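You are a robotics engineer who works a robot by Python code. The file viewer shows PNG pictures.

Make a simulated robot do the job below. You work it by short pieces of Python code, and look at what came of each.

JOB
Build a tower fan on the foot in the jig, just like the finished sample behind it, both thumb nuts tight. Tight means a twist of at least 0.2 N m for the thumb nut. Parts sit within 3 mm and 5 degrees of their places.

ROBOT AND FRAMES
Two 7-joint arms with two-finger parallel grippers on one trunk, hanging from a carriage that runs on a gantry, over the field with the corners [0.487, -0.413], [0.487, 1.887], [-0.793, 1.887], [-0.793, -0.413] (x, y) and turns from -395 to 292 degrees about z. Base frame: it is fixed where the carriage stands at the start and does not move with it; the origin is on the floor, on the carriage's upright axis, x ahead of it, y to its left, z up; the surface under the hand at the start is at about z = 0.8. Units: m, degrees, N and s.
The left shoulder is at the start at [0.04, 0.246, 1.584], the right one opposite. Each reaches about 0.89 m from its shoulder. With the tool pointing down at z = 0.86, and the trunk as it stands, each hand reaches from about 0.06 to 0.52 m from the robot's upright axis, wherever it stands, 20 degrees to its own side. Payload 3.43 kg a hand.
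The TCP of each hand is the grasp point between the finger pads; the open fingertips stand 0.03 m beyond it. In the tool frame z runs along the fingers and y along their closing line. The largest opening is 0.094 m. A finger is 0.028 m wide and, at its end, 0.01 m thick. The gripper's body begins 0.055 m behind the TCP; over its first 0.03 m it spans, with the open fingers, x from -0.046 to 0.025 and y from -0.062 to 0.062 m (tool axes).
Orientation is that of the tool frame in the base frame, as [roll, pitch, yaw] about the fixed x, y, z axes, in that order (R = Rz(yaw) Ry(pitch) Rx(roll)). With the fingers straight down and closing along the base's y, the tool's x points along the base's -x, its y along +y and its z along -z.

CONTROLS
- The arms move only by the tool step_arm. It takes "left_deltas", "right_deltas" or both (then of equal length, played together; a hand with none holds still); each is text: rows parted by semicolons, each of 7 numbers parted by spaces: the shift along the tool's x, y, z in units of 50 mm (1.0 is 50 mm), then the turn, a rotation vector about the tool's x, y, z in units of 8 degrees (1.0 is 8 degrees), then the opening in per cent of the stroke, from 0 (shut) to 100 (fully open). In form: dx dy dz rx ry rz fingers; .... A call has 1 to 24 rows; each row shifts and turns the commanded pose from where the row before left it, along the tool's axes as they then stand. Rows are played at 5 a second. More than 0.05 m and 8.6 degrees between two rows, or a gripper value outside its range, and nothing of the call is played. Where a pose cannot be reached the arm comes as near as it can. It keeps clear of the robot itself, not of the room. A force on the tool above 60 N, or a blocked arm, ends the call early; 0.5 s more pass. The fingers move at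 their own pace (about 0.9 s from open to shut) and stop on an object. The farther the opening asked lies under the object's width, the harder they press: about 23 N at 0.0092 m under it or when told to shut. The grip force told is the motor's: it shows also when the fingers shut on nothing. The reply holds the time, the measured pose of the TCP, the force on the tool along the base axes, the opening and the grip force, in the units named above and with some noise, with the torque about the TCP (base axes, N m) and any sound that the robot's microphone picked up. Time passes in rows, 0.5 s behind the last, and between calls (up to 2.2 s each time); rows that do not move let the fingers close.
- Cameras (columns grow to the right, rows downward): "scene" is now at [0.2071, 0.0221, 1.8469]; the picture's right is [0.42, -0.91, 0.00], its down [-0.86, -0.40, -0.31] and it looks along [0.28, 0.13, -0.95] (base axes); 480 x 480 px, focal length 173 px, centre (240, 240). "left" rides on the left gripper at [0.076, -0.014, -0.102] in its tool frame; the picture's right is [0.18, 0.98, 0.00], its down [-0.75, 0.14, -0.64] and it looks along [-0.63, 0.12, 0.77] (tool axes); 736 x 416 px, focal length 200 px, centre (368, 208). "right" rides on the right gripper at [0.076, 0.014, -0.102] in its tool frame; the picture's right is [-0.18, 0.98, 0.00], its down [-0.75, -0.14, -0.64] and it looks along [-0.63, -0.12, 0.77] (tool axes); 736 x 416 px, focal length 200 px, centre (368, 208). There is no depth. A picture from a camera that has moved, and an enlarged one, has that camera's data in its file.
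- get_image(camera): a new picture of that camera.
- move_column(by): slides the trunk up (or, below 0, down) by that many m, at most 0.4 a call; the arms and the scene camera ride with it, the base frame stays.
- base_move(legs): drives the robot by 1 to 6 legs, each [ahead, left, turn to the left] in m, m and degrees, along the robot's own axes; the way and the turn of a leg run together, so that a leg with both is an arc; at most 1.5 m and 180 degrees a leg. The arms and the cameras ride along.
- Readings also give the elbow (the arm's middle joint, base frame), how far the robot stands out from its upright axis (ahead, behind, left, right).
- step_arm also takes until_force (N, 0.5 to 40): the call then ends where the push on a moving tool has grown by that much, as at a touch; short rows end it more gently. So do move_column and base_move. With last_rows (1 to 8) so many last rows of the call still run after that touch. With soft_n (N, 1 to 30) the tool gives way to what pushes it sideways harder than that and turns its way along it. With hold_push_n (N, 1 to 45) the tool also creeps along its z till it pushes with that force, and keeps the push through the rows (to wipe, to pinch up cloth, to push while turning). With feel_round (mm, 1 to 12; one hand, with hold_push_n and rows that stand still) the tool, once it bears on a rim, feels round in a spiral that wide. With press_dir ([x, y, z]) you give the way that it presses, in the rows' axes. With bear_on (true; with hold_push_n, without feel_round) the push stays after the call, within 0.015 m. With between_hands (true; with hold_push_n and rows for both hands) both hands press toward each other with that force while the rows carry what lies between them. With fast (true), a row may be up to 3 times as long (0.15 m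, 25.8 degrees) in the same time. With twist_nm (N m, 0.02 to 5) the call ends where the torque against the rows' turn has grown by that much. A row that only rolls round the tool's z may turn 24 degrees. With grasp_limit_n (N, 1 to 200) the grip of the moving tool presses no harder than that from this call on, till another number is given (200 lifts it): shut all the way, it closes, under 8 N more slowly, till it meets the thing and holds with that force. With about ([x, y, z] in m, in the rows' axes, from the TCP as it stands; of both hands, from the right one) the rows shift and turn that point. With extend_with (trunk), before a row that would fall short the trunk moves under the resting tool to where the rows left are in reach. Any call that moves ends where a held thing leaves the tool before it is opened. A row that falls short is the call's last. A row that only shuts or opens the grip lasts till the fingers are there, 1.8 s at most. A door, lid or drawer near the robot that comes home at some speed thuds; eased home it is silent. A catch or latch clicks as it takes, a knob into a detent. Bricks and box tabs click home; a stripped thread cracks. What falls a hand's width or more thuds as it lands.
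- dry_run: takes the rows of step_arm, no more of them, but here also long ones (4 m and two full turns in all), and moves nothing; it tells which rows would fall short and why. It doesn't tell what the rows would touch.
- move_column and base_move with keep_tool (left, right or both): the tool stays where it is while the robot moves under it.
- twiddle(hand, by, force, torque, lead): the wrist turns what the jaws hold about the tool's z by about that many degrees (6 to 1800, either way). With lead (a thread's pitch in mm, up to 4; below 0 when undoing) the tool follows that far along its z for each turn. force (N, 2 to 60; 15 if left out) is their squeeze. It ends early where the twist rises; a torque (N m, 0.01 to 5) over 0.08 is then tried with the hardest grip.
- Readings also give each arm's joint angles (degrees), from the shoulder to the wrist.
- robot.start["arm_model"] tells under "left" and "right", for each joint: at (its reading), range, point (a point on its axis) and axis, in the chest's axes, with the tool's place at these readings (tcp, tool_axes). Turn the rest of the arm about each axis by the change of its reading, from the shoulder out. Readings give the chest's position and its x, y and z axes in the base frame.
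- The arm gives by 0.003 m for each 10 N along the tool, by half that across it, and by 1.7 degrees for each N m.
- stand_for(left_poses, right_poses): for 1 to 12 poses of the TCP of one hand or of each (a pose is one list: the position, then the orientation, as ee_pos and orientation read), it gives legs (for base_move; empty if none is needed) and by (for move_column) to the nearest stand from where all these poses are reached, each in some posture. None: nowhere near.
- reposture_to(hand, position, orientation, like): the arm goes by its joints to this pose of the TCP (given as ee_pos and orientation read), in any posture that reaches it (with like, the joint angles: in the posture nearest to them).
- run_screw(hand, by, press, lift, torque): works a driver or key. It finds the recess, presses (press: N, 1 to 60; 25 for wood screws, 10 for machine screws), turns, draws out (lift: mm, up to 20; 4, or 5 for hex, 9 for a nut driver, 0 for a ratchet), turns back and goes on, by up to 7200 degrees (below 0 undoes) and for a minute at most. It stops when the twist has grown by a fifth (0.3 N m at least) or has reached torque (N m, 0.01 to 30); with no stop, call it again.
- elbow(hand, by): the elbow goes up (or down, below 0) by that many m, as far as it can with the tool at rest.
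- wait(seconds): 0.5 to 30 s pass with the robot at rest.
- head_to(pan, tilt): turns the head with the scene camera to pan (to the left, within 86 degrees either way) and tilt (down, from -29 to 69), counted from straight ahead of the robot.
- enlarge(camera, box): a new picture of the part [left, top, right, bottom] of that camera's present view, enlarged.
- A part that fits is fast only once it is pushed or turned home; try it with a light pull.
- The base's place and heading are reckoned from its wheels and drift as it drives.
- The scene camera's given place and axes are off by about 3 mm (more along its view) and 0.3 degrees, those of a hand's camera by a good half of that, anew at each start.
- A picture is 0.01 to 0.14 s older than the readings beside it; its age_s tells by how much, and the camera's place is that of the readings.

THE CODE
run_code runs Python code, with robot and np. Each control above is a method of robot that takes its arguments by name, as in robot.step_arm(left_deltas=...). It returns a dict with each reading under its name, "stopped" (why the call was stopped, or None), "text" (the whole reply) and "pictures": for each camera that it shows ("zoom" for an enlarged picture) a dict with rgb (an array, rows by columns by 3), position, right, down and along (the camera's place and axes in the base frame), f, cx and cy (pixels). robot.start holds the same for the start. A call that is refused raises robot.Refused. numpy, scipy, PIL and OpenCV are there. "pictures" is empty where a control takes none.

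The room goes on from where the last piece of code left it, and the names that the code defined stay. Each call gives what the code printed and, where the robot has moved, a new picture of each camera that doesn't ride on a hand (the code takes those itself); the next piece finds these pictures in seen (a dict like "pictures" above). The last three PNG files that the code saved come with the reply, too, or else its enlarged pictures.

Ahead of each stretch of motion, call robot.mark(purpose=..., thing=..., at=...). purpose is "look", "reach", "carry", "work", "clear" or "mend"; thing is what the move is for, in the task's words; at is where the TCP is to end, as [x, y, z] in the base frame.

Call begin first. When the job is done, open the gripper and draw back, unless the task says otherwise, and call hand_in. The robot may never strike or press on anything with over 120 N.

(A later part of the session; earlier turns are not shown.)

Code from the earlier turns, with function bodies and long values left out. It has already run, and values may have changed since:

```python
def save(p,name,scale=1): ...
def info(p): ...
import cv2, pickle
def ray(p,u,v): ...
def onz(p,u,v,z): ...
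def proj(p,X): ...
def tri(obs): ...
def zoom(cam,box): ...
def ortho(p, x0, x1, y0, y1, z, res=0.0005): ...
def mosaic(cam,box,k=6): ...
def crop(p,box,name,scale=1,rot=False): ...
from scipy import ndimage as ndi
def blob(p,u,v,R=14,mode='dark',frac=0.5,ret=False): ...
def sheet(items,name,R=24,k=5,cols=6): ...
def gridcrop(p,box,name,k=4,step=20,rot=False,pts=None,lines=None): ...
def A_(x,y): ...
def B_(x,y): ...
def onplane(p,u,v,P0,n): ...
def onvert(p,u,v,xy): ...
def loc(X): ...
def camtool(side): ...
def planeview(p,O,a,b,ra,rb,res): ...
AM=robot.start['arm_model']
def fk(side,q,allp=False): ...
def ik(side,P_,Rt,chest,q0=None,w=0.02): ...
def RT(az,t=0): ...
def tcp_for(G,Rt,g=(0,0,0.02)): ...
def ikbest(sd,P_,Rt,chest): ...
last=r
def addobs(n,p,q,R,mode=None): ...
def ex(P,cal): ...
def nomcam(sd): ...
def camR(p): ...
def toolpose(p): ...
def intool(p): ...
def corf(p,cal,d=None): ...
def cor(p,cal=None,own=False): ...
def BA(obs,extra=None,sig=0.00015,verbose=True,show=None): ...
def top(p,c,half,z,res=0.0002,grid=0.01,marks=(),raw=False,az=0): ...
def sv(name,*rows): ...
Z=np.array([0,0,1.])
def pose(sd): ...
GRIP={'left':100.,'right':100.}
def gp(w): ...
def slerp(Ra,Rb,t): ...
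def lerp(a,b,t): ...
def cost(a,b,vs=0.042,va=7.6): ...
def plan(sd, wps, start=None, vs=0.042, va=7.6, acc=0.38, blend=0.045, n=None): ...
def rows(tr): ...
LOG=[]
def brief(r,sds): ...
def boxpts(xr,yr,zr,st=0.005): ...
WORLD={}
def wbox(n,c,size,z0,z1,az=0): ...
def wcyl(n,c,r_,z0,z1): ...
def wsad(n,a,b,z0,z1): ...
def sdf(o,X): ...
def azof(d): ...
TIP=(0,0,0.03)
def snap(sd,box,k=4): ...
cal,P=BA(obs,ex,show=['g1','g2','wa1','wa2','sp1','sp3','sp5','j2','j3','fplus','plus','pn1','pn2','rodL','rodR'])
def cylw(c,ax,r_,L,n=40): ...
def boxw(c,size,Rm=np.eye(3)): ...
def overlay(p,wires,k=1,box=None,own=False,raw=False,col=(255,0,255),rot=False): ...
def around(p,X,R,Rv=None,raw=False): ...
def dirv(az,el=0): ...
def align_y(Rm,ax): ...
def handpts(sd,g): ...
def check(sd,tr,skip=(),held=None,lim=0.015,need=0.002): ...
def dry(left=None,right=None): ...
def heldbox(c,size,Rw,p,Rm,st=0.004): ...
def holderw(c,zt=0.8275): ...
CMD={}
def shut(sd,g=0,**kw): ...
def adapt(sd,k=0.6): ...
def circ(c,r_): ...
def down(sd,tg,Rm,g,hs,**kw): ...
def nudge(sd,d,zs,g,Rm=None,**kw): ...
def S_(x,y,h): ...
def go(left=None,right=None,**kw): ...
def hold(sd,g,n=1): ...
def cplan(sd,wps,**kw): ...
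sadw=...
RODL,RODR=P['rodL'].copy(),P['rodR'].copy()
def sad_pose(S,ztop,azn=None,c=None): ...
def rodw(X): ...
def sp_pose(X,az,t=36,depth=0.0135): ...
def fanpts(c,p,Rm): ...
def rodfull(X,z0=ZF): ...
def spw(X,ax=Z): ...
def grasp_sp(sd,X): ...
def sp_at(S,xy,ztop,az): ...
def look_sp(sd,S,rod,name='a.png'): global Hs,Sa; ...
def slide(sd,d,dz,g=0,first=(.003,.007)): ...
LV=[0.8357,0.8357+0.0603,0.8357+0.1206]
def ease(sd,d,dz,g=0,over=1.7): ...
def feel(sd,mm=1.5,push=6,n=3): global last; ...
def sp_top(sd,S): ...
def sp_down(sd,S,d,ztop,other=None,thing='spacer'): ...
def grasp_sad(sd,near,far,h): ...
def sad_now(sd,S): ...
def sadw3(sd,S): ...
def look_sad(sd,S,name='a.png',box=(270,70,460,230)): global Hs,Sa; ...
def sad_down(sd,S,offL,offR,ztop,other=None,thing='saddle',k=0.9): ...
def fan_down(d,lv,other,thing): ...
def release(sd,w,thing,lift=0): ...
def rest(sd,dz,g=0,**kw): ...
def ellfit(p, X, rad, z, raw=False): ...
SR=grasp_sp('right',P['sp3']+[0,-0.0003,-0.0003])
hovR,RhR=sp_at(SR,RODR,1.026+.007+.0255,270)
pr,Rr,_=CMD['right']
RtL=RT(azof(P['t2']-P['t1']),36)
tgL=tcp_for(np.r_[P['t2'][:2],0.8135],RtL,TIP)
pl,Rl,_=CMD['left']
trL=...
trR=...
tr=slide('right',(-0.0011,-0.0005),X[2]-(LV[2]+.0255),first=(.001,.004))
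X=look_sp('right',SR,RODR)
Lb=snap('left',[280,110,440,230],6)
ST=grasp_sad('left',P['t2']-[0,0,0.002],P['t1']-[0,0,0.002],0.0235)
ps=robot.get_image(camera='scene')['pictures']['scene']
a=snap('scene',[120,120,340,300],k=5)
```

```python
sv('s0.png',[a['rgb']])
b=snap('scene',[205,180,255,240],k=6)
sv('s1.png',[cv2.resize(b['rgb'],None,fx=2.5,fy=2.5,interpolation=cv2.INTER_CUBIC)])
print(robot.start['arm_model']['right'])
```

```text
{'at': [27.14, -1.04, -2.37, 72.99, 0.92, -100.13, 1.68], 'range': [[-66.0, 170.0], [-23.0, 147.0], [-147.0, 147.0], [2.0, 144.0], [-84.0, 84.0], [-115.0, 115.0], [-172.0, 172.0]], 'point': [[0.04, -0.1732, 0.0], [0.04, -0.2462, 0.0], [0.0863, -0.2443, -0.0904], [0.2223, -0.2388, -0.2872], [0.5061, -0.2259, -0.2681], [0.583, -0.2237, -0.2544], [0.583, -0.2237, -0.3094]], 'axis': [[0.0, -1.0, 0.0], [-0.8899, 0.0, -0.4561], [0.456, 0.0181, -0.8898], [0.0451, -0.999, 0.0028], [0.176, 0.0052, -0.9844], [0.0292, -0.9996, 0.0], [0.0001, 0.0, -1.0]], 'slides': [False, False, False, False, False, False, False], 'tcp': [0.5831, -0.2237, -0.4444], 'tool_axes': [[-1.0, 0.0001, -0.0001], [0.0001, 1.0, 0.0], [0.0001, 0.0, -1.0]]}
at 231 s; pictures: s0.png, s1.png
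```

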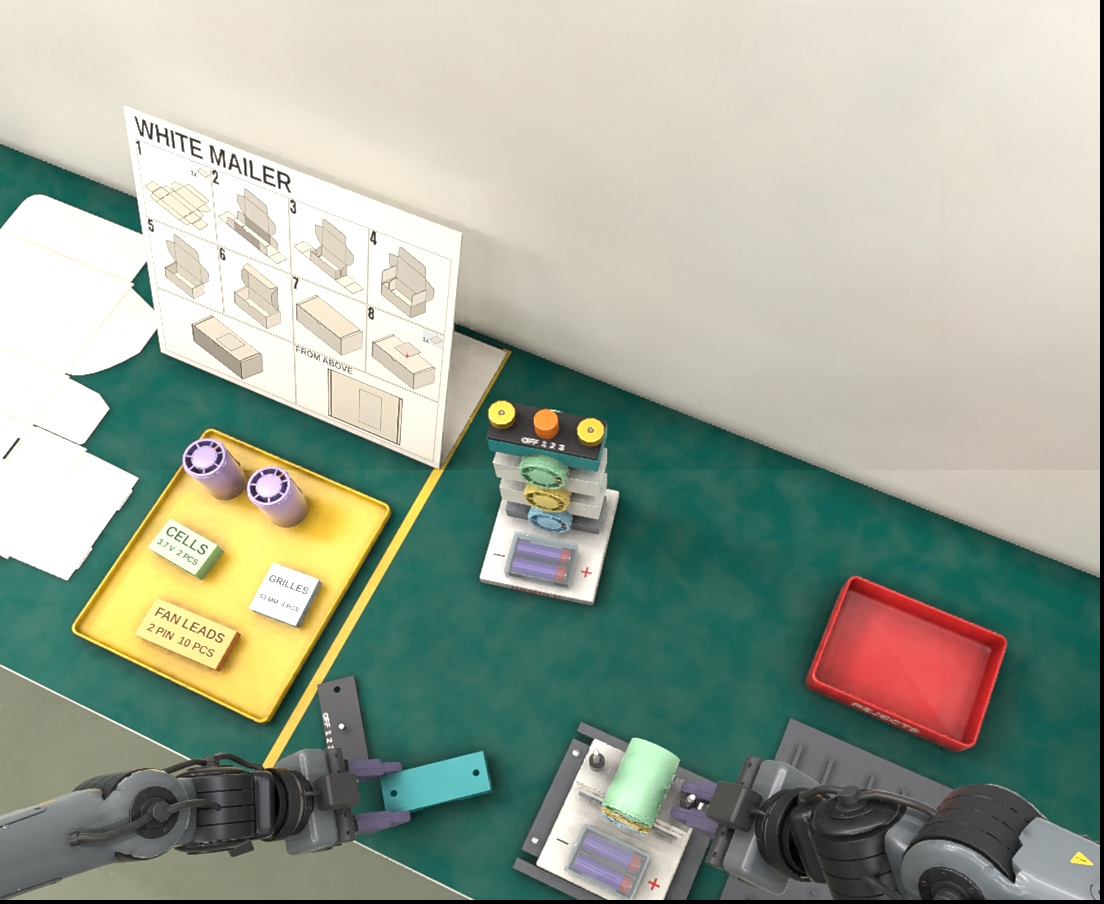

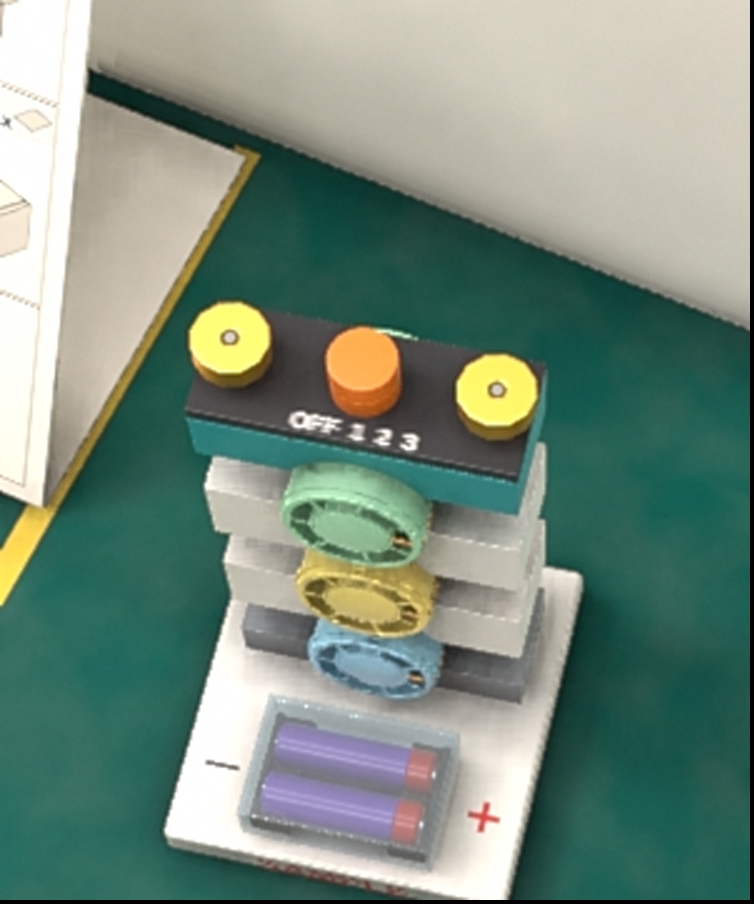

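```python
WORLD.pop('teal',None)
wcyl('spR0',RODR,0.007,0.83,0.982)
pl,Rl=CMD['left'][:2]
hov,Rh=sad_pose(ST,1.026+0.007+0.0235)
print(hov,azof(Rh[:,0]))
trL=cplan('left',[(pl+[0,0,0.10],Rl,0,0.04),(hov+[0.0,0.13,0.04],Rh,0,0.06),(hov+[0,0,0.02],Rh,0,0.016),(hov,Rh,0)])
check('left',trL,held=ST['pts'],need=0.006)
pr,Rr=pose('right')
N1=np.array([0.3864,-0.1135,0.819]);N2=np.array([0.3835,-0.169,0.819])
for az in (180,210,240,270):
    Rn=RT(az,0)
    hn=tcp_for(N1+[0,0,0.035],Rn,TIP)
    st=(pr+[0,0,0.002],Rr,gp(0.03))
    trR=plan('right',[(pr-Rr[:,2]*0.05,Rr,gp(0.03),0.02),(hn+[0,0,0.06],Rn,gp(0.044),0.04),(hn,Rn,gp(0.044))],start=st)
    check('right',trR)
    dry(right=trR)
```

```text
[0.4663 0.2302 1.0701] 90.05389817052124
left 13 rows; near: finger-table 5mm@0, held-rodL 7mm@13, held-rodR 7mm@13, finger-panel 10mm@0
right 17 rows; near: finger-spR0 7mm@0, finger-tower 10mm@0, finger-fan0 11mm@0, finger-rodR 12mm@0
every row is in reach
right 14 rows; near: finger-spR0 7mm@0, finger-tower 10mm@0, finger-fan0 11mm@0, finger-rodR 12mm@0
every row is in reach
right 11 rows; near: finger-spR0 7mm@0, finger-tower 10mm@0, finger-fan0 11mm@0, finger-rodR 12mm@0
every row is in reach
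right 11 rows; near: finger-spR0 7mm@0, finger-tower 10mm@0, finger-fan0 11mm@0, finger-rodR 12mm@0
every row is in reach
at 231 s; pictures: scene
```

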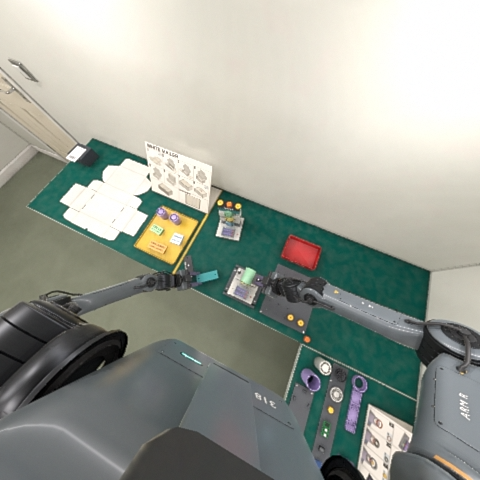

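```python
Sn=snap('scene',[275,300,320,350],6)
ims=[top(Sn,N1,0.022,0.819,res=0.0001,grid=0.005,marks=[(*N1[:2],.014)]),top(Sn,N2,0.022,0.819,res=0.0001,grid=0.005,marks=[(*N2[:2],.014)]),top(Sn,(0.324,-0.221),0.022,0.82,res=0.0001,grid=0.005,marks=[(.324,-.221,.0125)])]
sv('a.png',[np.hstack(ims),cv2.resize(Sn['rgb'],None,fx=3,fy=3,interpolation=cv2.INTER_CUBIC)])
chest=np.array(last['chest position']);print(chest,last['right_joint angles'],last['left_joint angles'])
q=np.array(last['right_joint angles'],float)
for az in (180,210,240,270):
    print(az,[np.round(ik('right',tcp_for(X,RT(az,0),TIP),RT(az,0),chest,q0=q)[0]) for X in (N1,RODR*[1,1,0]+[0,0,1.015] if len(RODR)==3 else np.r_[RODR,1.015],np.r_[RODL[:2],1.015])])
```

```text
[0.1492 0.1321 1.5381] [62.7, 32.6, -119.6, 102.4, -19.1, -13.1, 52.4] [-24.2, 44.5, -34.2, 81.6, -13.5, 3.0, 10.2]
180 [array([ -3.,  39., -46.,  88., -37., -50.,  84.]), array([ 55.,  13., -92.,  97., -83., -35., 172.]), array([ 54.,  -2., -91.,  81., -84., -35., 172.])]
210 [array([  4.,  42., -58.,  88., -37., -46.,  63.]), array([  71.,   10., -112.,  100.,  -68.,  -23.,  149.]), array([  68.,   -5., -109.,   85.,  -71.,  -20.,  150.])]
240 [array([  6.,  43., -61.,  88., -37., -46.,  35.]), array([  73.,    8., -115.,  100.,  -66.,  -21.,  121.]), array([  71.,   -6., -112.,   86.,  -69.,  -18.,  122.])]
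270 [array([  6.,  43., -61.,  88., -37., -46.,   5.]), array([  74.,    8., -116.,  100.,  -64.,  -20.,   91.]), array([  72.,   -6., -113.,   86.,  -68.,  -17.,   93.])]
at 231 s; pictures: none, as the robot has not moved
```

```python
sv('nuts.png',[np.hstack(ims),cv2.resize(Sn['rgb'],None,fx=3,fy=3,interpolation=cv2.INTER_CUBIC)])
for az in (180,240,270):
  for q0 in (np.array(AM['right']['at']),np.array([20,30,-50,90,-30,-70,30.])):
    print(az,[np.round(ik('right',tcp_for(X,RT(az,0),TIP),RT(az,0),chest,q0=q0)[0]) for X in (N1,np.r_[RODR[:2],1.015],np.r_[RODL[:2],1.015])])
for az in (90,120,180):
  for q0 in (np.array(AM['left']['at']),np.array(last['left_joint angles'],float)):
    print('L',az,[np.round(ik('left',tcp_for(X,RT(az,0),TIP),RT(az,0),chest,q0=q0)[0]) for X in (np.r_[RODR[:2],1.015],np.r_[RODL[:2],1.015])])
```

```text
180 [array([ -3.,  39., -46.,  88., -37., -50.,  84.]), array([  -0.,    6.,  -48.,  105.,   20., -101.,   28.]), array([   6.,   -4.,  -55.,   93.,   18., -100.,   38.])]
180 [array([ -3.,  39., -46.,  88., -37., -50.,  84.]), array([  -0.,    6.,  -48.,  105.,   20., -101.,   28.]), array([   6.,   -4.,  -55.,   93.,   18., -100.,   38.])]
240 [array([  6.,  43., -61.,  88., -37., -46.,  35.]), array([  -0.,    6.,  -48.,  105.,   20., -101.,  -32.]), array([   6.,   -4.,  -55.,   93.,   18., -100.,  -22.])]
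240 [array([  6.,  43., -61.,  88., -37., -46.,  35.]), array([  -0.,    6.,  -48.,  105.,   20., -101.,  -32.]), array([   6.,   -4.,  -55.,   93.,   18., -100.,  -22.])]
270 [array([  6.,  43., -61.,  88., -37., -46.,   5.]), array([  -0.,    6.,  -47.,  105.,   19., -101.,  -61.]), array([   6.,   -4.,  -55.,   93.,   17., -100.,  -52.])]
270 [array([  6.,  43., -61.,  88., -37., -46.,   5.]), array([  -0.,    6.,  -47.,  105.,   19., -101.,  -61.]), array([   6.,   -4.,  -55.,   93.,   17., -100.,  -52.])]
L 90 [array([   1.,    4.,  -49.,  103.,   19., -101.,  -59.]), array([  -6.,   10.,  -39.,  112.,   21., -101.,  -71.])]
L 90 [array([   1.,    4.,  -49.,  103.,   19., -101.,  -59.]), array([  74.,   20., -116.,  108.,  -64.,  -24.,   85.])]
L 120 [array([   2.,    4.,  -50.,  103.,   20., -101.,  -30.]), array([  -6.,   11.,  -39.,  112.,   23., -101.,  -42.])]
L 120 [array([   2.,    4.,  -50.,  103.,   20., -101.,  -30.]), array([  -6.,   11.,  -39.,  112.,   23., -101.,  -42.])]
L 180 [array([   2.,    4.,  -50.,  103.,   20., -101.,   30.]), array([  -6.,   11.,  -39.,  112.,   23., -101.,   18.])]
L 180 [array([   2.,    4.,  -50.,  103.,   20., -101.,   30.]), array([  -6.,   11.,  -39.,  112.,   23., -101.,   18.])]
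at 231 s; pictures: none, as the robot has not moved
```

```python
sv('n1.png',[np.hstack([cv2.resize(i,(360,360)) for i in ims])])
sv('n2.png',[cv2.resize(Sn['rgb'],None,fx=2.5,fy=2.5,interpolation=cv2.INTER_CUBIC)])
import os;print(os.getcwd(),[(f,os.path.getsize(f)) for f in ('a.png','nuts.png','n1.png','n2.png')])
```

```text
/workdir/runs/start0 [('a.png', 880211), ('nuts.png', 880211), ('n1.png', 268467), ('n2.png', 375567)]
at 231 s; pictures: n1.png, n2.png
```

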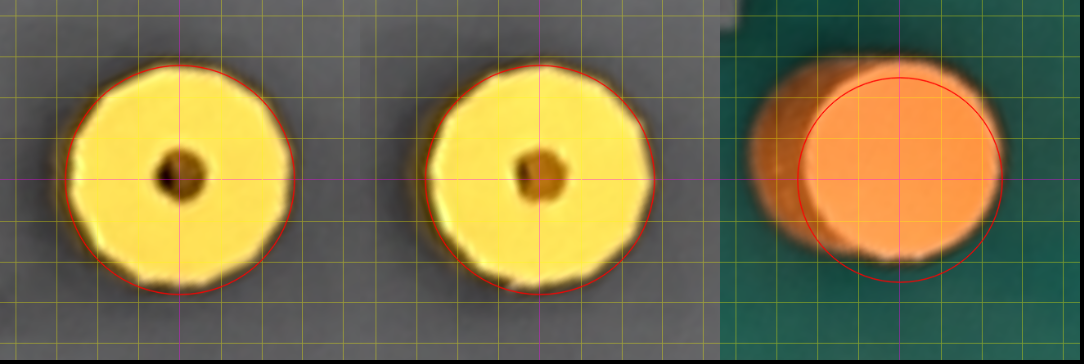

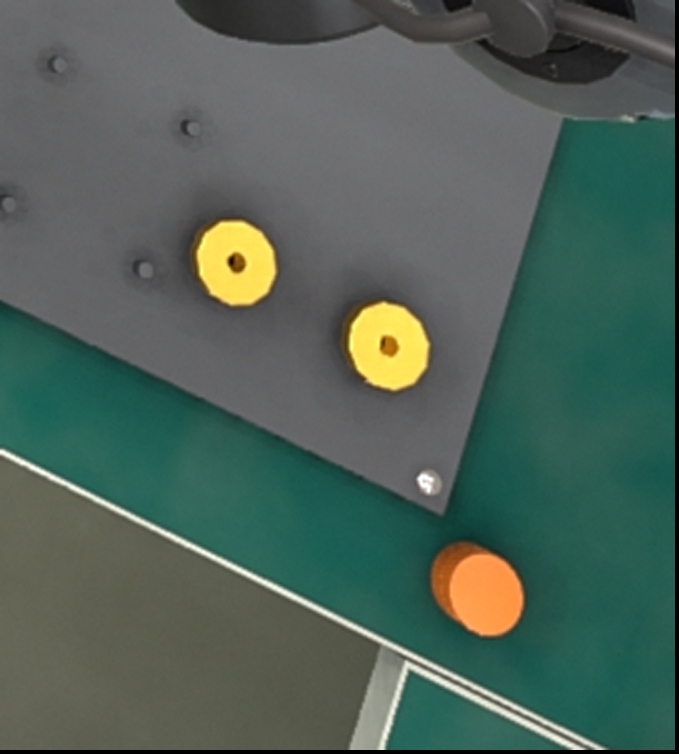

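```python
def nutfit(p,c,z,rmin=0.010,rmax=0.017,sel=None,verbose=True):
    c=np.array(c[:2],float);th=np.linspace(0,2*np.pi,360,endpoint=False);rr=np.arange(rmin,rmax,0.00002)
    img=np.asarray(p['rgb']).astype('float32');ch=img[...,1]+img[...,0]-1.2*img[...,2]*0
    for it in range(3):
        X=np.stack([c[0]+rr[None]*np.cos(th)[:,None],c[1]+rr[None]*np.sin(th)[:,None],np.full((360,len(rr)),z)],-1)
        uv=proj(cor(p),X).astype('float32');v=cv2.remap(ch,uv[...,0]-.5,uv[...,1]-.5,cv2.INTER_CUBIC)
        g=ndi.gaussian_filter1d(v,6,axis=1,order=1);r_=rr[g.argmin(1)]
        m=np.ones(360,bool) if sel is None else sel(np.degrees(th))
        A=np.stack([np.ones(360),np.cos(th),np.sin(th),np.cos(12*th),np.sin(12*th)],1)
        for _ in range(3):
            k=np.linalg.lstsq(A[m],r_[m],rcond=None)[0];e=r_-A@k;m=m&(np.abs(e)<max(2.5*e[m].std(),0.0001))
        c=c+k[1:3]
    vert=np.degrees(np.arctan2(k[4],k[3]))/12
    if verbose: print('centre',c.round(4),'r',round(k[0]*1000,2),'amp',round(np.hypot(k[3],k[4])*1000,3),'flat normal az mod 30',round((vert+15)%30,1),'n',m.sum(),'sd',round(e[m].std()*1000,3))
    return c,k[0],(vert+15)%30
f1=nutfit(Sn,N1,0.819);f2=nutfit(Sn,N2,0.819)
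Ss=snap('scene',[212,192,248,216],6)
for k in ('srL','srR'): nutfit(Ss,P[k],1.026)
ims=[top(Ss,P[k],0.022,1.026,res=0.00012,grid=0.005,marks=[(*P[k][:2],.014)]) for k in ('srL','srR')]
sv('n1.png',[np.hstack(ims)])
```

```text
centre [ 0.3869 -0.1135] r 13.28 amp 0.204 flat normal az mod 30 26.8 n 353 sd 0.124
centre [ 0.384 -0.169] r 13.3 amp 0.158 flat normal az mod 30 11.1 n 357 sd 0.128
centre [0.736  0.4422] r 13.55 amp 0.153 flat normal az mod 30 27.3 n 334 sd 0.167
centre [0.7553 0.3524] r 13.5 amp 0.159 flat normal az mod 30 26.5 n 356 sd 0.141
at 231 s; pictures: n1.png
```

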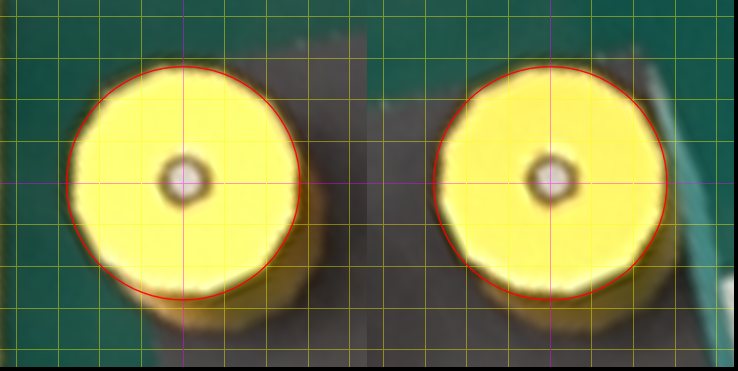

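```python
N1=np.r_[f1[0],0.819];N2=np.r_[f2[0],0.819]
release('right',0.030,'spacer',lift=0.002)
pr,Rr=CMD['right'][:2]
Rn=RT(236.8,0);hn=tcp_for(N1+[0,0,0.03],Rn,TIP)
trR=cplan('right',[(pr-Rr[:,2]*0.05,Rr,gp(0.03),0.02),(hn+[0,0,0.06],Rn,gp(0.044),0.04),(hn,Rn,gp(0.044))],n=14)
trL=cplan('left',[(pl+[0,0,0.10],Rl,0,0.04),(hov+[0.0,0.13,0.04],Rh,0,0.06),(hov+[0,0,0.02],Rh,0,0.016),(hov,Rh,0)],n=15)
ok=check('right',trR) and check('left',trL,held=ST['pts'],need=0.006) and dry(trL,trR)
if ok:
    robot.mark(purpose='carry',thing='teal saddle',at=hov.round(3).tolist())
    go(left=trL,right=trR)
    look_sad('left',ST,name='t1.png')
```

```text
right 14 rows; near: finger-spR0 7mm@0, finger-tower 8mm@0, finger-fan0 9mm@0, finger-rodR 12mm@0
left 15 rows; near: finger-table 5mm@0, held-rodL 7mm@15, held-rodR 7mm@15, finger-panel 10mm@0, held-table 13mm@1
every row is in reach
left t 234.9 F [0.1, -1.0, -0.5] M [-0.01, -0.01, -0.02] open 0.0 grip 18.4 q [-23.9, 66.6, -25.8, 116.4, -30.7, -8.4, 23.8] chest z 1.5372
right t 234.9 F [-0.2, 0.0, 0.4] M [-0.02, 0.01, 0.02] open 0.0393 grip 0.0 q [64.0, 45.1, -122.5, 113.4, -28.9, -27.6, 66.8] chest z 1.5372
  >> left joints allow a turn about the tool's z of: [200.0, -160.0]
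  >> right joints allow a turn about the tool's z of: [110.0, -250.0]
  >> stopped in row 8 (left hand): the held thing left the tool; the commanded pose is now the measured one
  STOPPED stopped in row 8 (left hand): the held thing left the tool; the commanded pose is now the measured one
  at [0.4055 0.3911 1.0203] err mm [-60.8 160.9 -49.7] deg [ 0.12 -0.45 20.87] rows 15
  at [ 0.4247 -0.0174  0.9881] err mm [ 37.8  96.1 109.1] deg [16.31 -4.76 16.39] rows 15
holes [0.4116 0.3754 1.0068] [0.4445 0.2895 1.0067] off [-54.75 162.14] [-21.99 168.09] up [-0.0074 -0.0035  1.    ]
at 235 s; pictures: scene, t1.png
```

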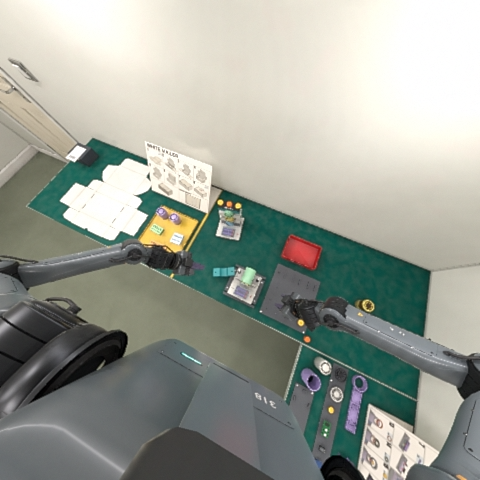

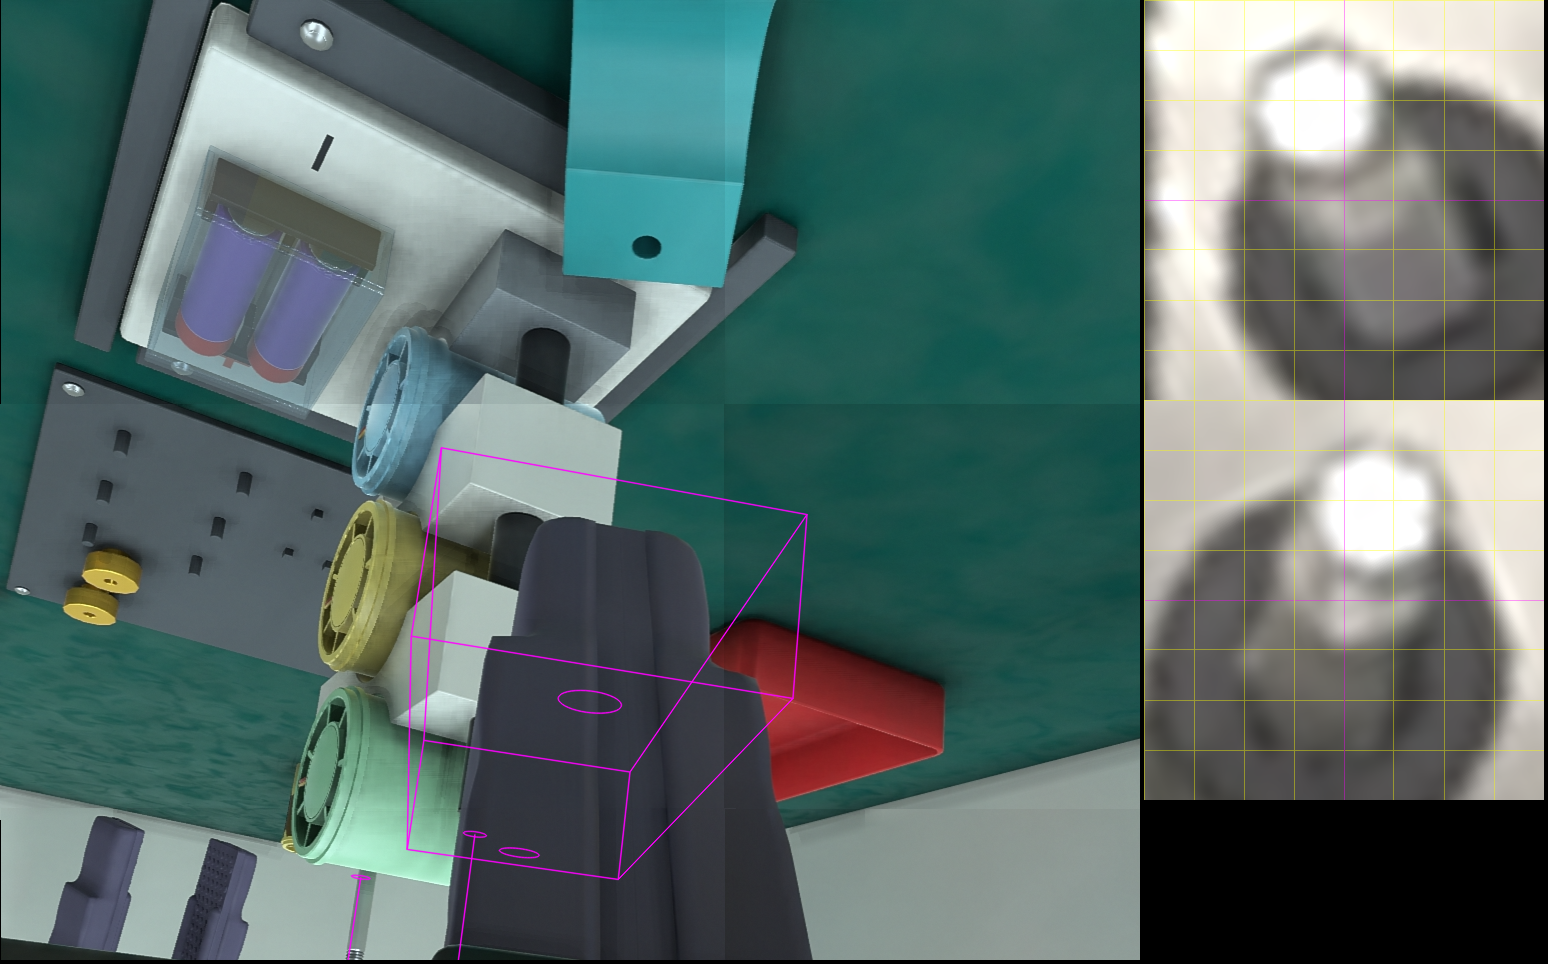

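```python
print(last['text'])
Sa=snap('scene',[180,240,280,310],6)
sv('m1.png',[cv2.resize(Sa['rgb'],None,fx=2,fy=2,interpolation=cv2.INTER_CUBIC)])
HL=snap('left',[200,0,520,180],4)
sv('m2.png',[HL['rgb']])
print(LOG[-6:])
```

```text
time_s: 234.9
left_ee_pos: [0.4034, 0.3913, 1.0211]
left_orientation: [179.5, 36.3, 110.6]
left_ft_force: [0.1, -1.0, -0.5]
left_moment: [-0.01, -0.01, -0.02]
left_opening: 0.0
left_grasp_force: 18.4
left_joint angles: [-23.9, 66.6, -25.8, 116.4, -30.7, -8.4, 23.8]
left_elbow: [0.1549, 0.6823, 1.3874]
right_ee_pos: [0.4247, -0.0179, 0.9875]
right_orientation: [177.4, 16.7, -107.0]
right_ft_force: [-0.2, 0.0, 0.4]
right_moment: [-0.02, 0.01, 0.02]
right_opening: 0.0393
right_grasp_force: 0.0
right_joint angles: [64.0, 45.1, -122.5, 113.4, -28.9, -27.6, 66.8]
right_elbow: [0.4143, -0.3394, 1.4095]
left joints allow a turn about the tool's z of: [200.0, -160.0]
right joints allow a turn about the tool's z of: [110.0, -250.0]
trunk travel left (down, up): [-0.689, 0.092]
robot x, y, heading: [0.1508, 0.1303, -0.0]
stands out: [0.359, 0.094, 0.634, 0.548]
chest position: [0.1489, 0.1321, 1.5372]
chest axes: [[1.0, 0.0001, 0.0001], [-0.0001, 1.0, 0.0001], [-0.0001, -0.0001, 1.0]]
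head pan, tilt: [25.1, 71.7]
stopped in row 8 (left hand): the held thing left the tool; the commanded pose is now the measured one
[('right', array([0.4678, 0.1054, 1.0733]), array([[ 0.001 , -1.    , -0.0042],
       [-0.8369, -0.0032,  0.5473],
       [-0.5473,  0.003 , -0.8369]]), [0.4677, 0.1062, 1.0729], [179.8, 33.0, -89.9]), ('left', array([0.3503, 0.4241, 0.8364]), array([[-0.5021,  0.7799,  0.3737],
       [ 0.6282,  0.6259, -0.4621],
       [-0.5943,  0.0027, -0.8042]]), [0.3514, 0.4224, 0.8366], [179.8, 36.5, 128.7]), ('right', array([0.4658, 0.1029, 0.9968]), array([[ 0.0034, -1.    , -0.004 ],
       [-0.8363, -0.005 ,  0.5483],
       [-0.5483,  0.0014, -0.8363]]), [0.4655, 0.1039, 0.995], [179.9, 33.2, -89.8]), ('right', array([0.4658, 0.1039, 0.9967]), array([[ 0.0027, -1.    , -0.0008],
       [-0.8358, -0.0027,  0.549 ],
       [-0.549 , -0.0008, -0.8358]]), [0.4644, 0.1048, 0.9969], [179.9, 33.2, -89.8]), ('left', array([0.4055, 0.3911, 1.0203]), array([[-0.2829,  0.9341,  0.218 ],
       [ 0.7535,  0.357 , -0.5521],
       [-0.5935,  0.0081, -0.8048]]), [0.4034, 0.3913, 1.0211], [179.5, 36.3, 110.6]), ('right', array([ 0.4247, -0.0174,  0.9881]), array([[-0.2813, -0.9588,  0.0406],
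       [-0.9154,  0.2808,  0.2884],
       [-0.2879,  0.044 , -0.9566]]), [0.4247, -0.0179, 0.9875], [177.4, 16.7, -107.0])]
at 235 s; pictures: m1.png, m2.png
```

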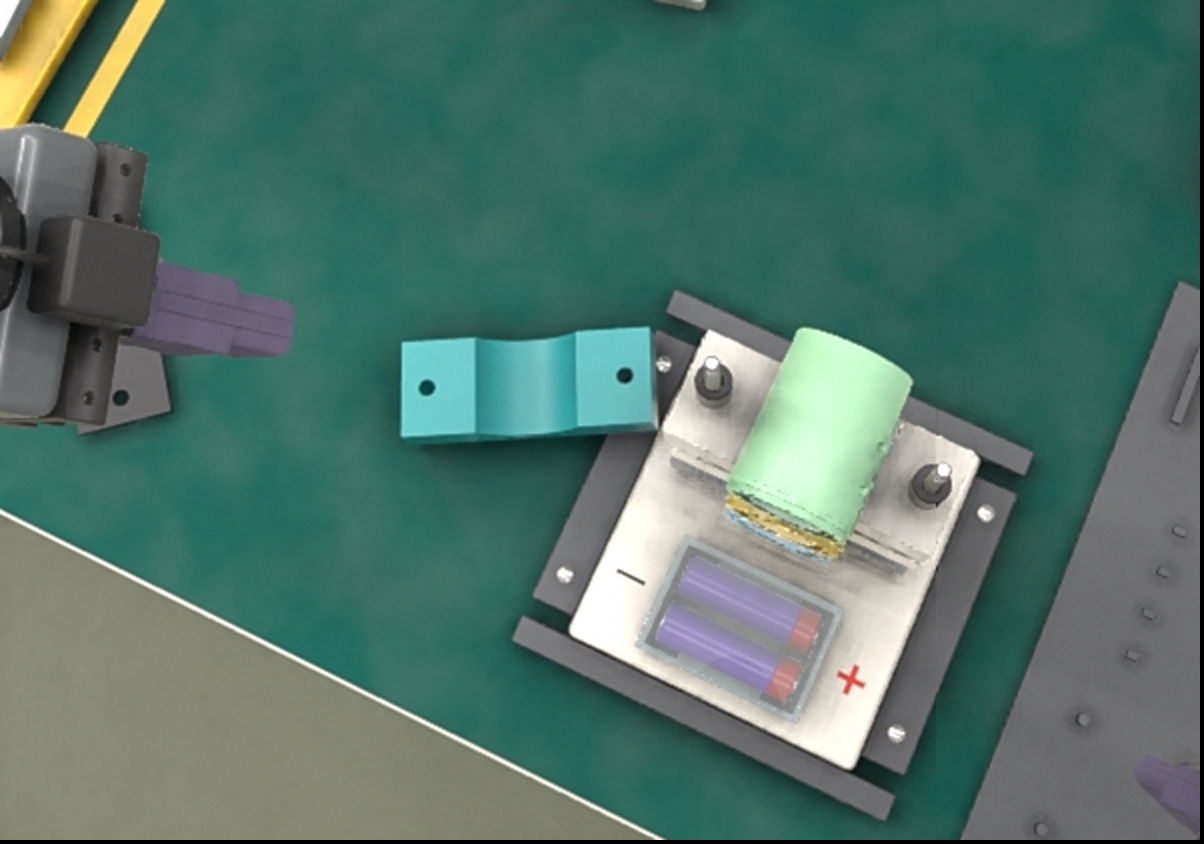

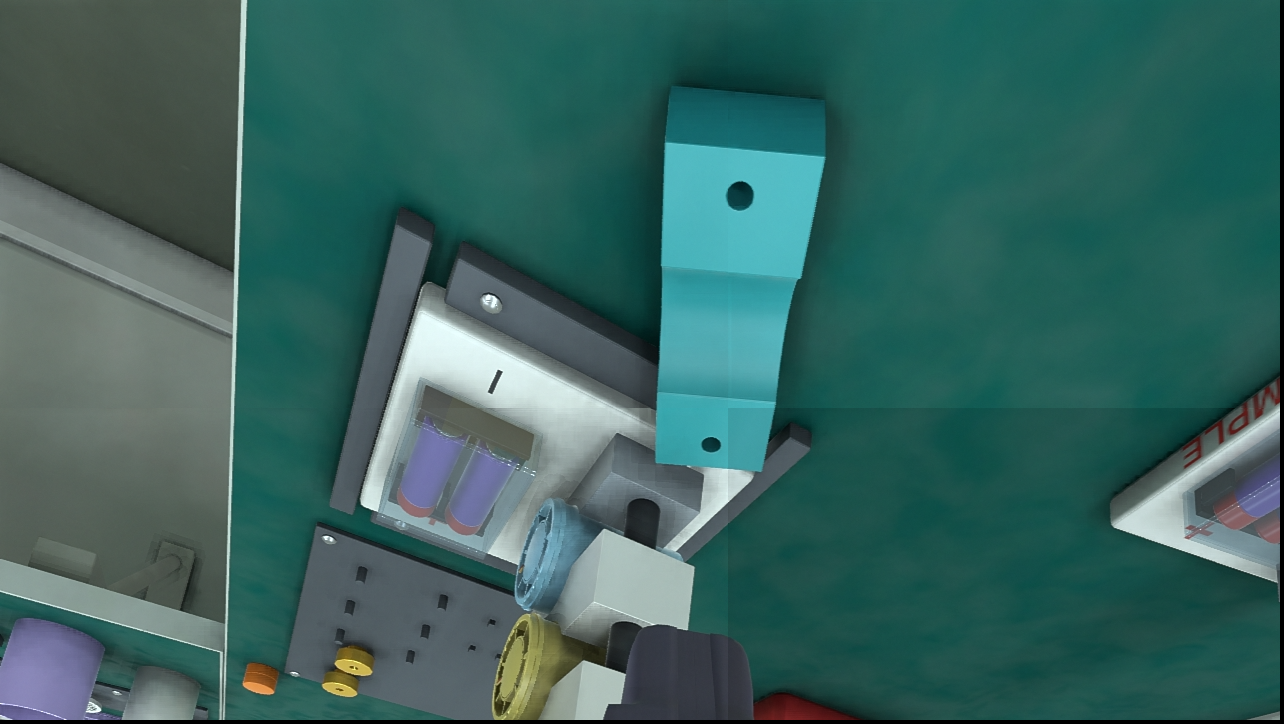

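```python
s1=blob(Sa,213,193.5,R=10);s2=blob(Sa,312.5,188,R=10);h1=blob(HL,740,196,R=30);h2=blob(HL,711,444,R=20)
T1,e1=tri([(cor(Sa),*s1),(cor(HL),*h1)]);T2,e2=tri([(cor(Sa),*s2),(cor(HL),*h2)])
print(T1,e1,T2,e2,np.linalg.norm(T1-T2),azof(T1-T2))
# corners
cs=[((402,343),(820,156)),((402,436),(666,142)),((650,328),(763,471)),((656,421),(656,463))]
for s,h in cs: print(tri([(cor(Sa),s[0]/2,s[1]/2),(cor(HL),*h)]))
def frame_from(a,b,up=Z):
    e=(a-b)/np.linalg.norm(a-b);u=up-e*(e@up);u/=np.linalg.norm(u);return np.stack([e,np.cross(u,e),u],1)
F=frame_from(T1,T2);print(F)
w=boxw((T1+T2)/2-F[:,2]*0.0235/2,(.116,.044,.0235),F)
sv('m2.png',[overlay(HL,w,box=(560,40,900,520)),overlay(Sa,w,k=3,box=(180,140,350,240))])
```

```text
[0.4302 0.3419 0.8255] [0.59, 0.59] [0.4726 0.2607 0.8328] [0.59, 0.59] 0.0919197044511792 117.55488380893155
(array([0.4433, 0.3621, 0.8241]), [0.06, 0.06])
(array([0.4058, 0.3423, 0.8251]), [0.39, 0.39])
(array([0.4976, 0.26  , 0.8322]), [1.04, 1.04])
(array([0.4597, 0.2389, 0.8334]), [0.43, 0.43])
[[-0.4612 -0.8866 -0.0364]
 [ 0.8838 -0.4626  0.0698]
 [-0.0787 -0.      0.9969]]
at 235 s; pictures: m2.png
```

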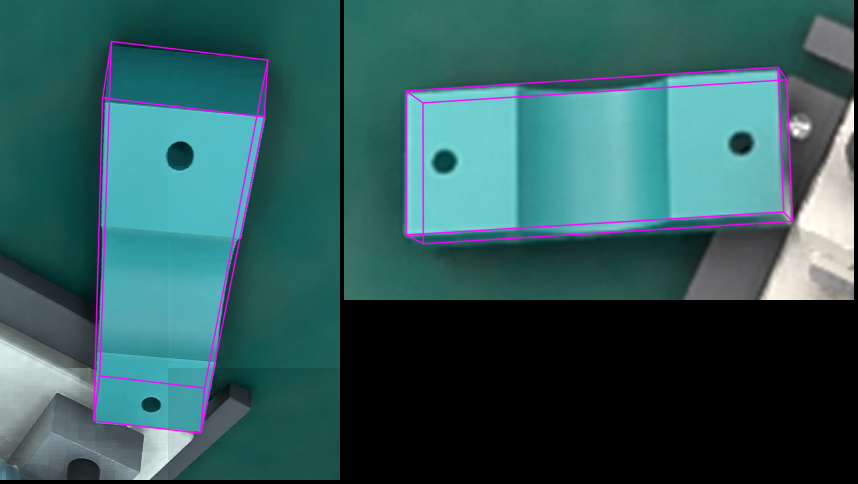

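```python
e_,w_,u_=F.T;Mtop=(T1+T2)/2
Rp=np.stack([e_,np.cross(-u_,e_),-u_],1)
pk=Mtop+e_*0.021+u_*(0.03-0.0205)
wbox('teal',Mtop,(.116,.044),0.8,0.833,azof(e_))
chest=np.array(last['chest position'])
qL=np.array(last['left_joint angles'],float);qR=np.array(last['right_joint angles'],float)
print('pick',pk,ik('left',pk,Rp,chest,qL))
for H in ([0.45,0.25,1.16],[0.45,0.30,1.16],[0.42,0.27,1.16],[0.50,0.27,1.16]):
    H=np.array(H)
    print(H,[ (np.round(r[0]),round(r[1],1)) for r in (ik('left',H+[0,0.033,-0.021],RT(90,90),chest,qL),ik('right',H+[0,-0.0205,0.012],RT(270,90),chest,qR))])
CMD['left']=(*pose('left'),0);CMD['right']=(*pose('right'),gp(0.0393))
H=np.array([0.45,0.28,1.16]);hL=H+[0,0.033,-0.021];hR=H+[0,-0.0205,0.012]
trL=cplan('left',[(pk+u_*0.07,Rp,gp(0.068),0.04),(pk,Rp,gp(0.068))])
check('left',trL)
trL2=plan('left',[(pk+[0,0.01,0.08],Rp,gp(0.044),0.04),(hL+[0,0.03,-0.03],RT(95,70),gp(0.044),0.04),(hL,RT(90,90),gp(0.044))],start=trL[-1])
trR=cplan('right',[(hR+[0,-0.16,0.0],RT(268,70),gp(0.068),0.06),(hR+[0,-0.04,0],RT(270,90),gp(0.068),0.02),(hR,RT(270,90),gp(0.068))])
check('right',trR)
print(len(trL),len(trL2),len(trR))
dry([CMD['left'],trL[-1],trL2[4],trL2[-4],trL2[-1],trL2[-1]],[CMD['right'],CMD['right'],trR[4],trR[-6],trR[-4],trR[-1]])
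```

```text
pick [0.4413 0.3205 0.837 ] (array([  9.8984,  32.9776, -57.9158,  79.346 , -37.0375, -44.2112,
        27.8781]), np.float64(3.965238550727124e-05), np.float64(3.27296007359973e-05))
[0.45 0.25 1.16] [(array([  9.,  60., -54., 102., -27.,  50.,  20.]), np.float64(0.0)), (array([ 14.,  31., -59., 104., -27.,  18.,  22.]), np.float64(0.0))]
[0.45 0.3  1.16] [(array([  8.,  65., -53.,  99., -28.,  57.,  18.]), np.float64(0.0)), (array([ 17.,  24., -63., 100., -25.,  15.,  22.]), np.float64(0.0))]
[0.42 0.27 1.16] [(array([  5.,  65., -54., 105., -24.,  52.,  19.]), np.float64(0.0)), (array([ 11.,  29., -61., 106., -26.,  14.,  19.]), np.float64(0.0))]
[0.5  0.27 1.16] [(array([ 17.,  58., -56.,  94., -31.,  55.,  21.]), np.float64(0.0)), (array([ 22.,  26., -62.,  96., -27.,  21.,  25.]), np.float64(0.0))]
left 9 rows; near: finger-table 6mm@9, finger-teal 12mm@8
right 14 rows; near: none
10 17 15
every row is in reach
at 235 s; pictures: scene
```

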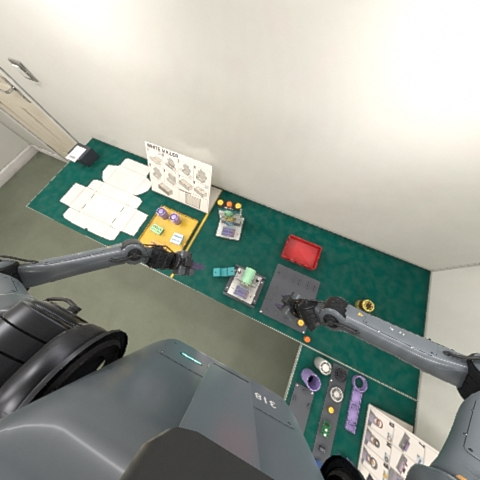

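```python
robot.mark(purpose='mend',thing='fallen teal saddle',at=pk.round(3).tolist())
go(left=trL,grasp_limit_n=200)
HL=snap('left',[260,0,480,200],4);Sa=snap('scene',[190,245,260,295],6)
sv('m2.png',[overlay(HL,w)])
p,Rm=pose('left');print(F.T@(p-Mtop))
```

```text
left t 237.6 F [0.2, -0.8, -0.5] M [0.02, 0.03, 0.04] open 0.0678 grip 0.0 q [4.1, 30.9, -49.0, 80.3, -36.5, -47.8, 20.6] chest z 1.5356
  >> left joints allow a turn about the tool's z of: [260.0, -190.0]
  at [0.4398 0.321  0.838 ] err mm [-1.6  0.5  1.1] deg [ 0.08 -0.05  0.21] rows 9
[0.022  0.0012 0.0107]
at 238 s; pictures: scene, m2.png
```

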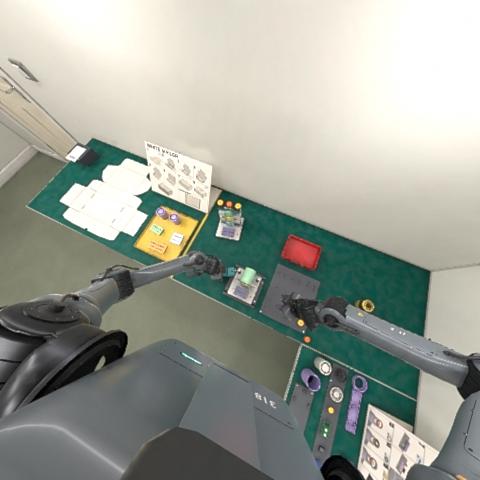

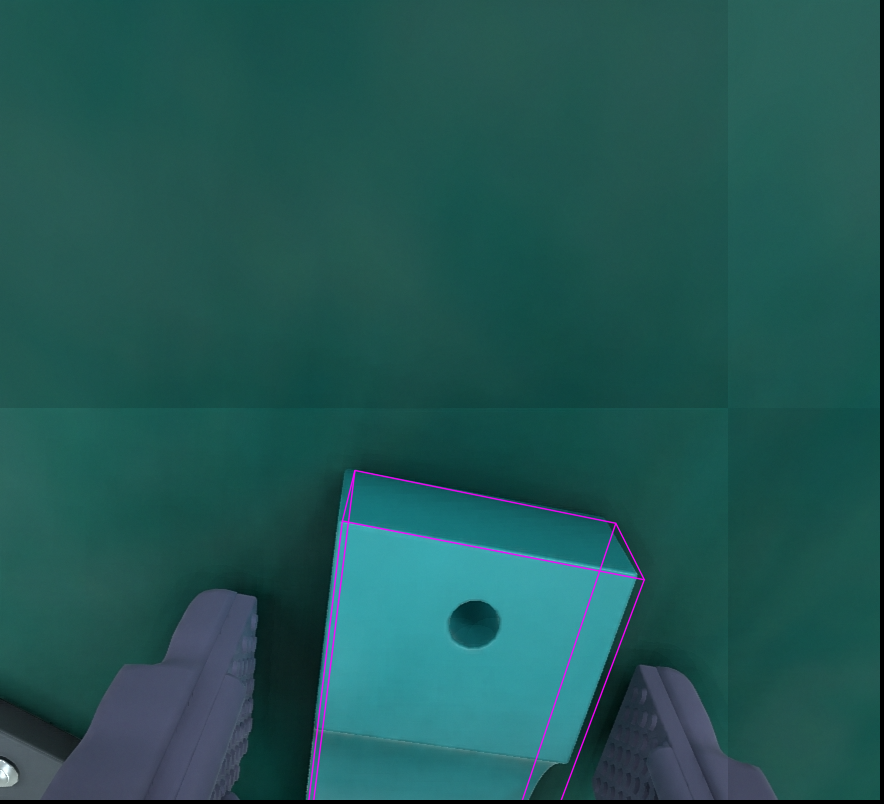

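```python
c=CMD['left'];pq=c[0]-u_*0.001-w_*0.0006
robot.mark(purpose='mend',thing='grip fallen teal saddle',at=pq.round(3).tolist())
go(left=[c,(pq,c[1],gp(0.056)),(pq,c[1],0),(pq,c[1],0)])
HL=snap('left',[290,90,470,270],4)
sv('m2.png',[overlay(HL,w)])
p,Rm=pose('left');print(F.T@(p-Mtop))
```

```text
left t 238.7 F [-0.7, 1.0, 1.0] M [-0.03, -0.01, 0.0] open 0.0436 grip 23.2 q [4.3, 30.6, -49.1, 79.7, -36.4, -47.6, 20.4] chest z 1.5356
  >> left_mean force: [-0.19, -0.08, 0.32]
  >> right_mean force: [0.08, -0.15, -0.29]
  >> left joints allow a turn about the tool's z of: [260.0, -190.0]
  at [0.4402 0.3211 0.8358] err mm [-1.2  0.2 -0.6] deg [0.04 0.09 0.04] rows 3
[0.0221 0.0008 0.0084]
at 239 s; pictures: scene, m2.png
```

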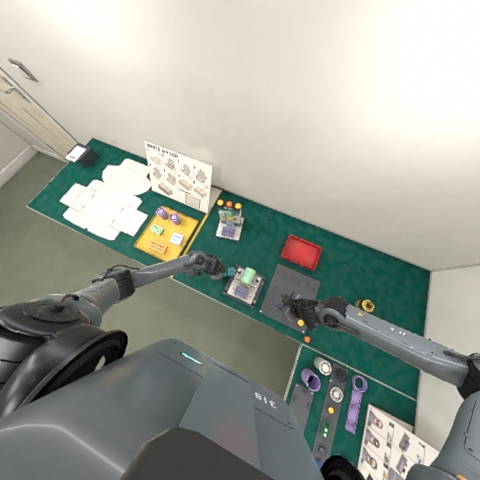

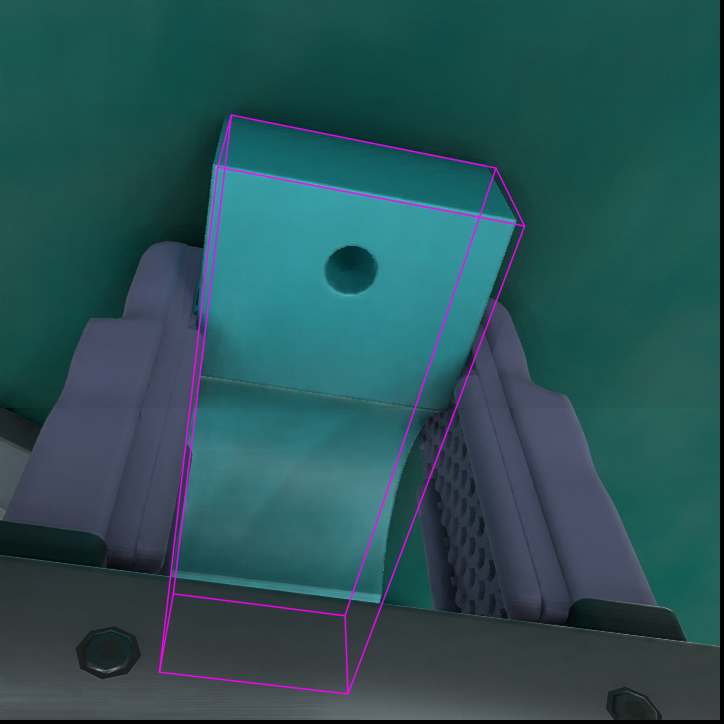

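```python
WORLD.pop('teal',None)
p,Rm=pose('left');m=Rm.T@(Mtop-p);m[1]=0
Rs=Rm.T@F
SL={'near':m+Rs[:,0]*.046,'far':m-Rs[:,0]*.046,'R':Rs,'h':0.0235}
SL['pts']=boxpts((-.058,.058),(-.022,.022),(-.0235,0),.004)@Rs.T+m
print(m,Rs)
pq=CMD['left'][0]
trL=cplan('left',[(pq+[-0.004,0.008,0.08],Rp,0,0.04),(hL+[0,0.03,-0.04],RT(95,68),0,0.04),(hL,RT(90,90),0)],vs=0.036,va=6.6,acc=0.3)
trR=cplan('right',[(hR+[0,-0.17,0.0],RT(268,70),gp(0.066),0.06),(hR+[0,-0.04,0],RT(270,90),gp(0.066))],n=len(trL)-1)
ok=check('left',trL,held=SL['pts'],need=0.006) and check('right',trR) and dry(trL,trR)
if ok:
    robot.mark(purpose='mend',thing='turn the teal saddle over: bring it to the right hand',at=hL.round(3).tolist())
    go(left=trL,right=trR)
    HR=snap('right',[250,40,490,280],3);HL=snap('left',[290,90,470,270],4);Sa=snap('scene',[190,245,260,305],6)
    ws=sadw3('left',SL)
    sv('m2.png',[np.hstack([overlay(HR,ws),overlay(HL,ws)])]);sv('m1.png',[overlay(Sa,ws,k=2)])
```

```text
[-0.0221  0.      0.0083] [[ 1.      0.002   0.0016]
 [ 0.002  -1.     -0.0004]
 [ 0.0016  0.0004 -1.    ]]
left 19 rows; near: finger-table 5mm@0, held-foot 5mm@1, held-jig 10mm@1, held-table 12mm@1, held-tower 13mm@1
at 239 s; pictures: none, as the robot has not moved
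```

```python
ok=check('left',trL,held=SL['pts'],need=0.004) and check('right',trR) and dry(trL,trR)
if ok:
    robot.mark(purpose='mend',thing='turn the teal saddle over: bring it to the right hand',at=hL.round(3).tolist())
    go(left=trL,right=trR)
    HR=snap('right',[250,40,490,280],3);HL=snap('left',[290,90,470,270],4);Sa=snap('scene',[190,245,260,305],6)
    ws=sadw3('left',SL)
    sv('m2.png',[np.hstack([overlay(HR,ws),overlay(HL,ws)])]);sv('m1.png',[overlay(Sa,ws,k=2)])
```

```text
left 19 rows; near: finger-table 5mm@0, held-foot 5mm@1, held-jig 10mm@1, held-table 12mm@1, held-tower 13mm@1
right 19 rows; near: none
every row is in reach
left t 243.1 F [1.2, -0.1, -0.9] M [0.04, -0.01, 0.01] open 0.0436 grip 23.2 q [-5.5, 51.6, -25.2, 97.5, -57.0, 47.8, 4.7] chest z 1.5346
right t 243.1 F [-0.8, -0.1, -0.2] M [0.04, -0.02, -0.02] open 0.0662 grip 0.1 q [49.5, 35.5, -109.5, 106.0, 16.7, 20.1, 43.7] chest z 1.5346
  >> left joints allow a turn about the tool's z of: [200.0, -170.0]
  >> right joints allow a turn about the tool's z of: [140.0, -230.0]
  at [0.449  0.313  1.1379] err mm [-1.   0.  -1.1] deg [ 0.   -0.05  0.07] rows 19
  at [0.4501 0.2184 1.1709] err mm [ 0.1 -1.1 -1.1] deg [-0.19 -0.06  0.13] rows 19
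at 243 s; pictures: scene, m2.png, m1.png
```

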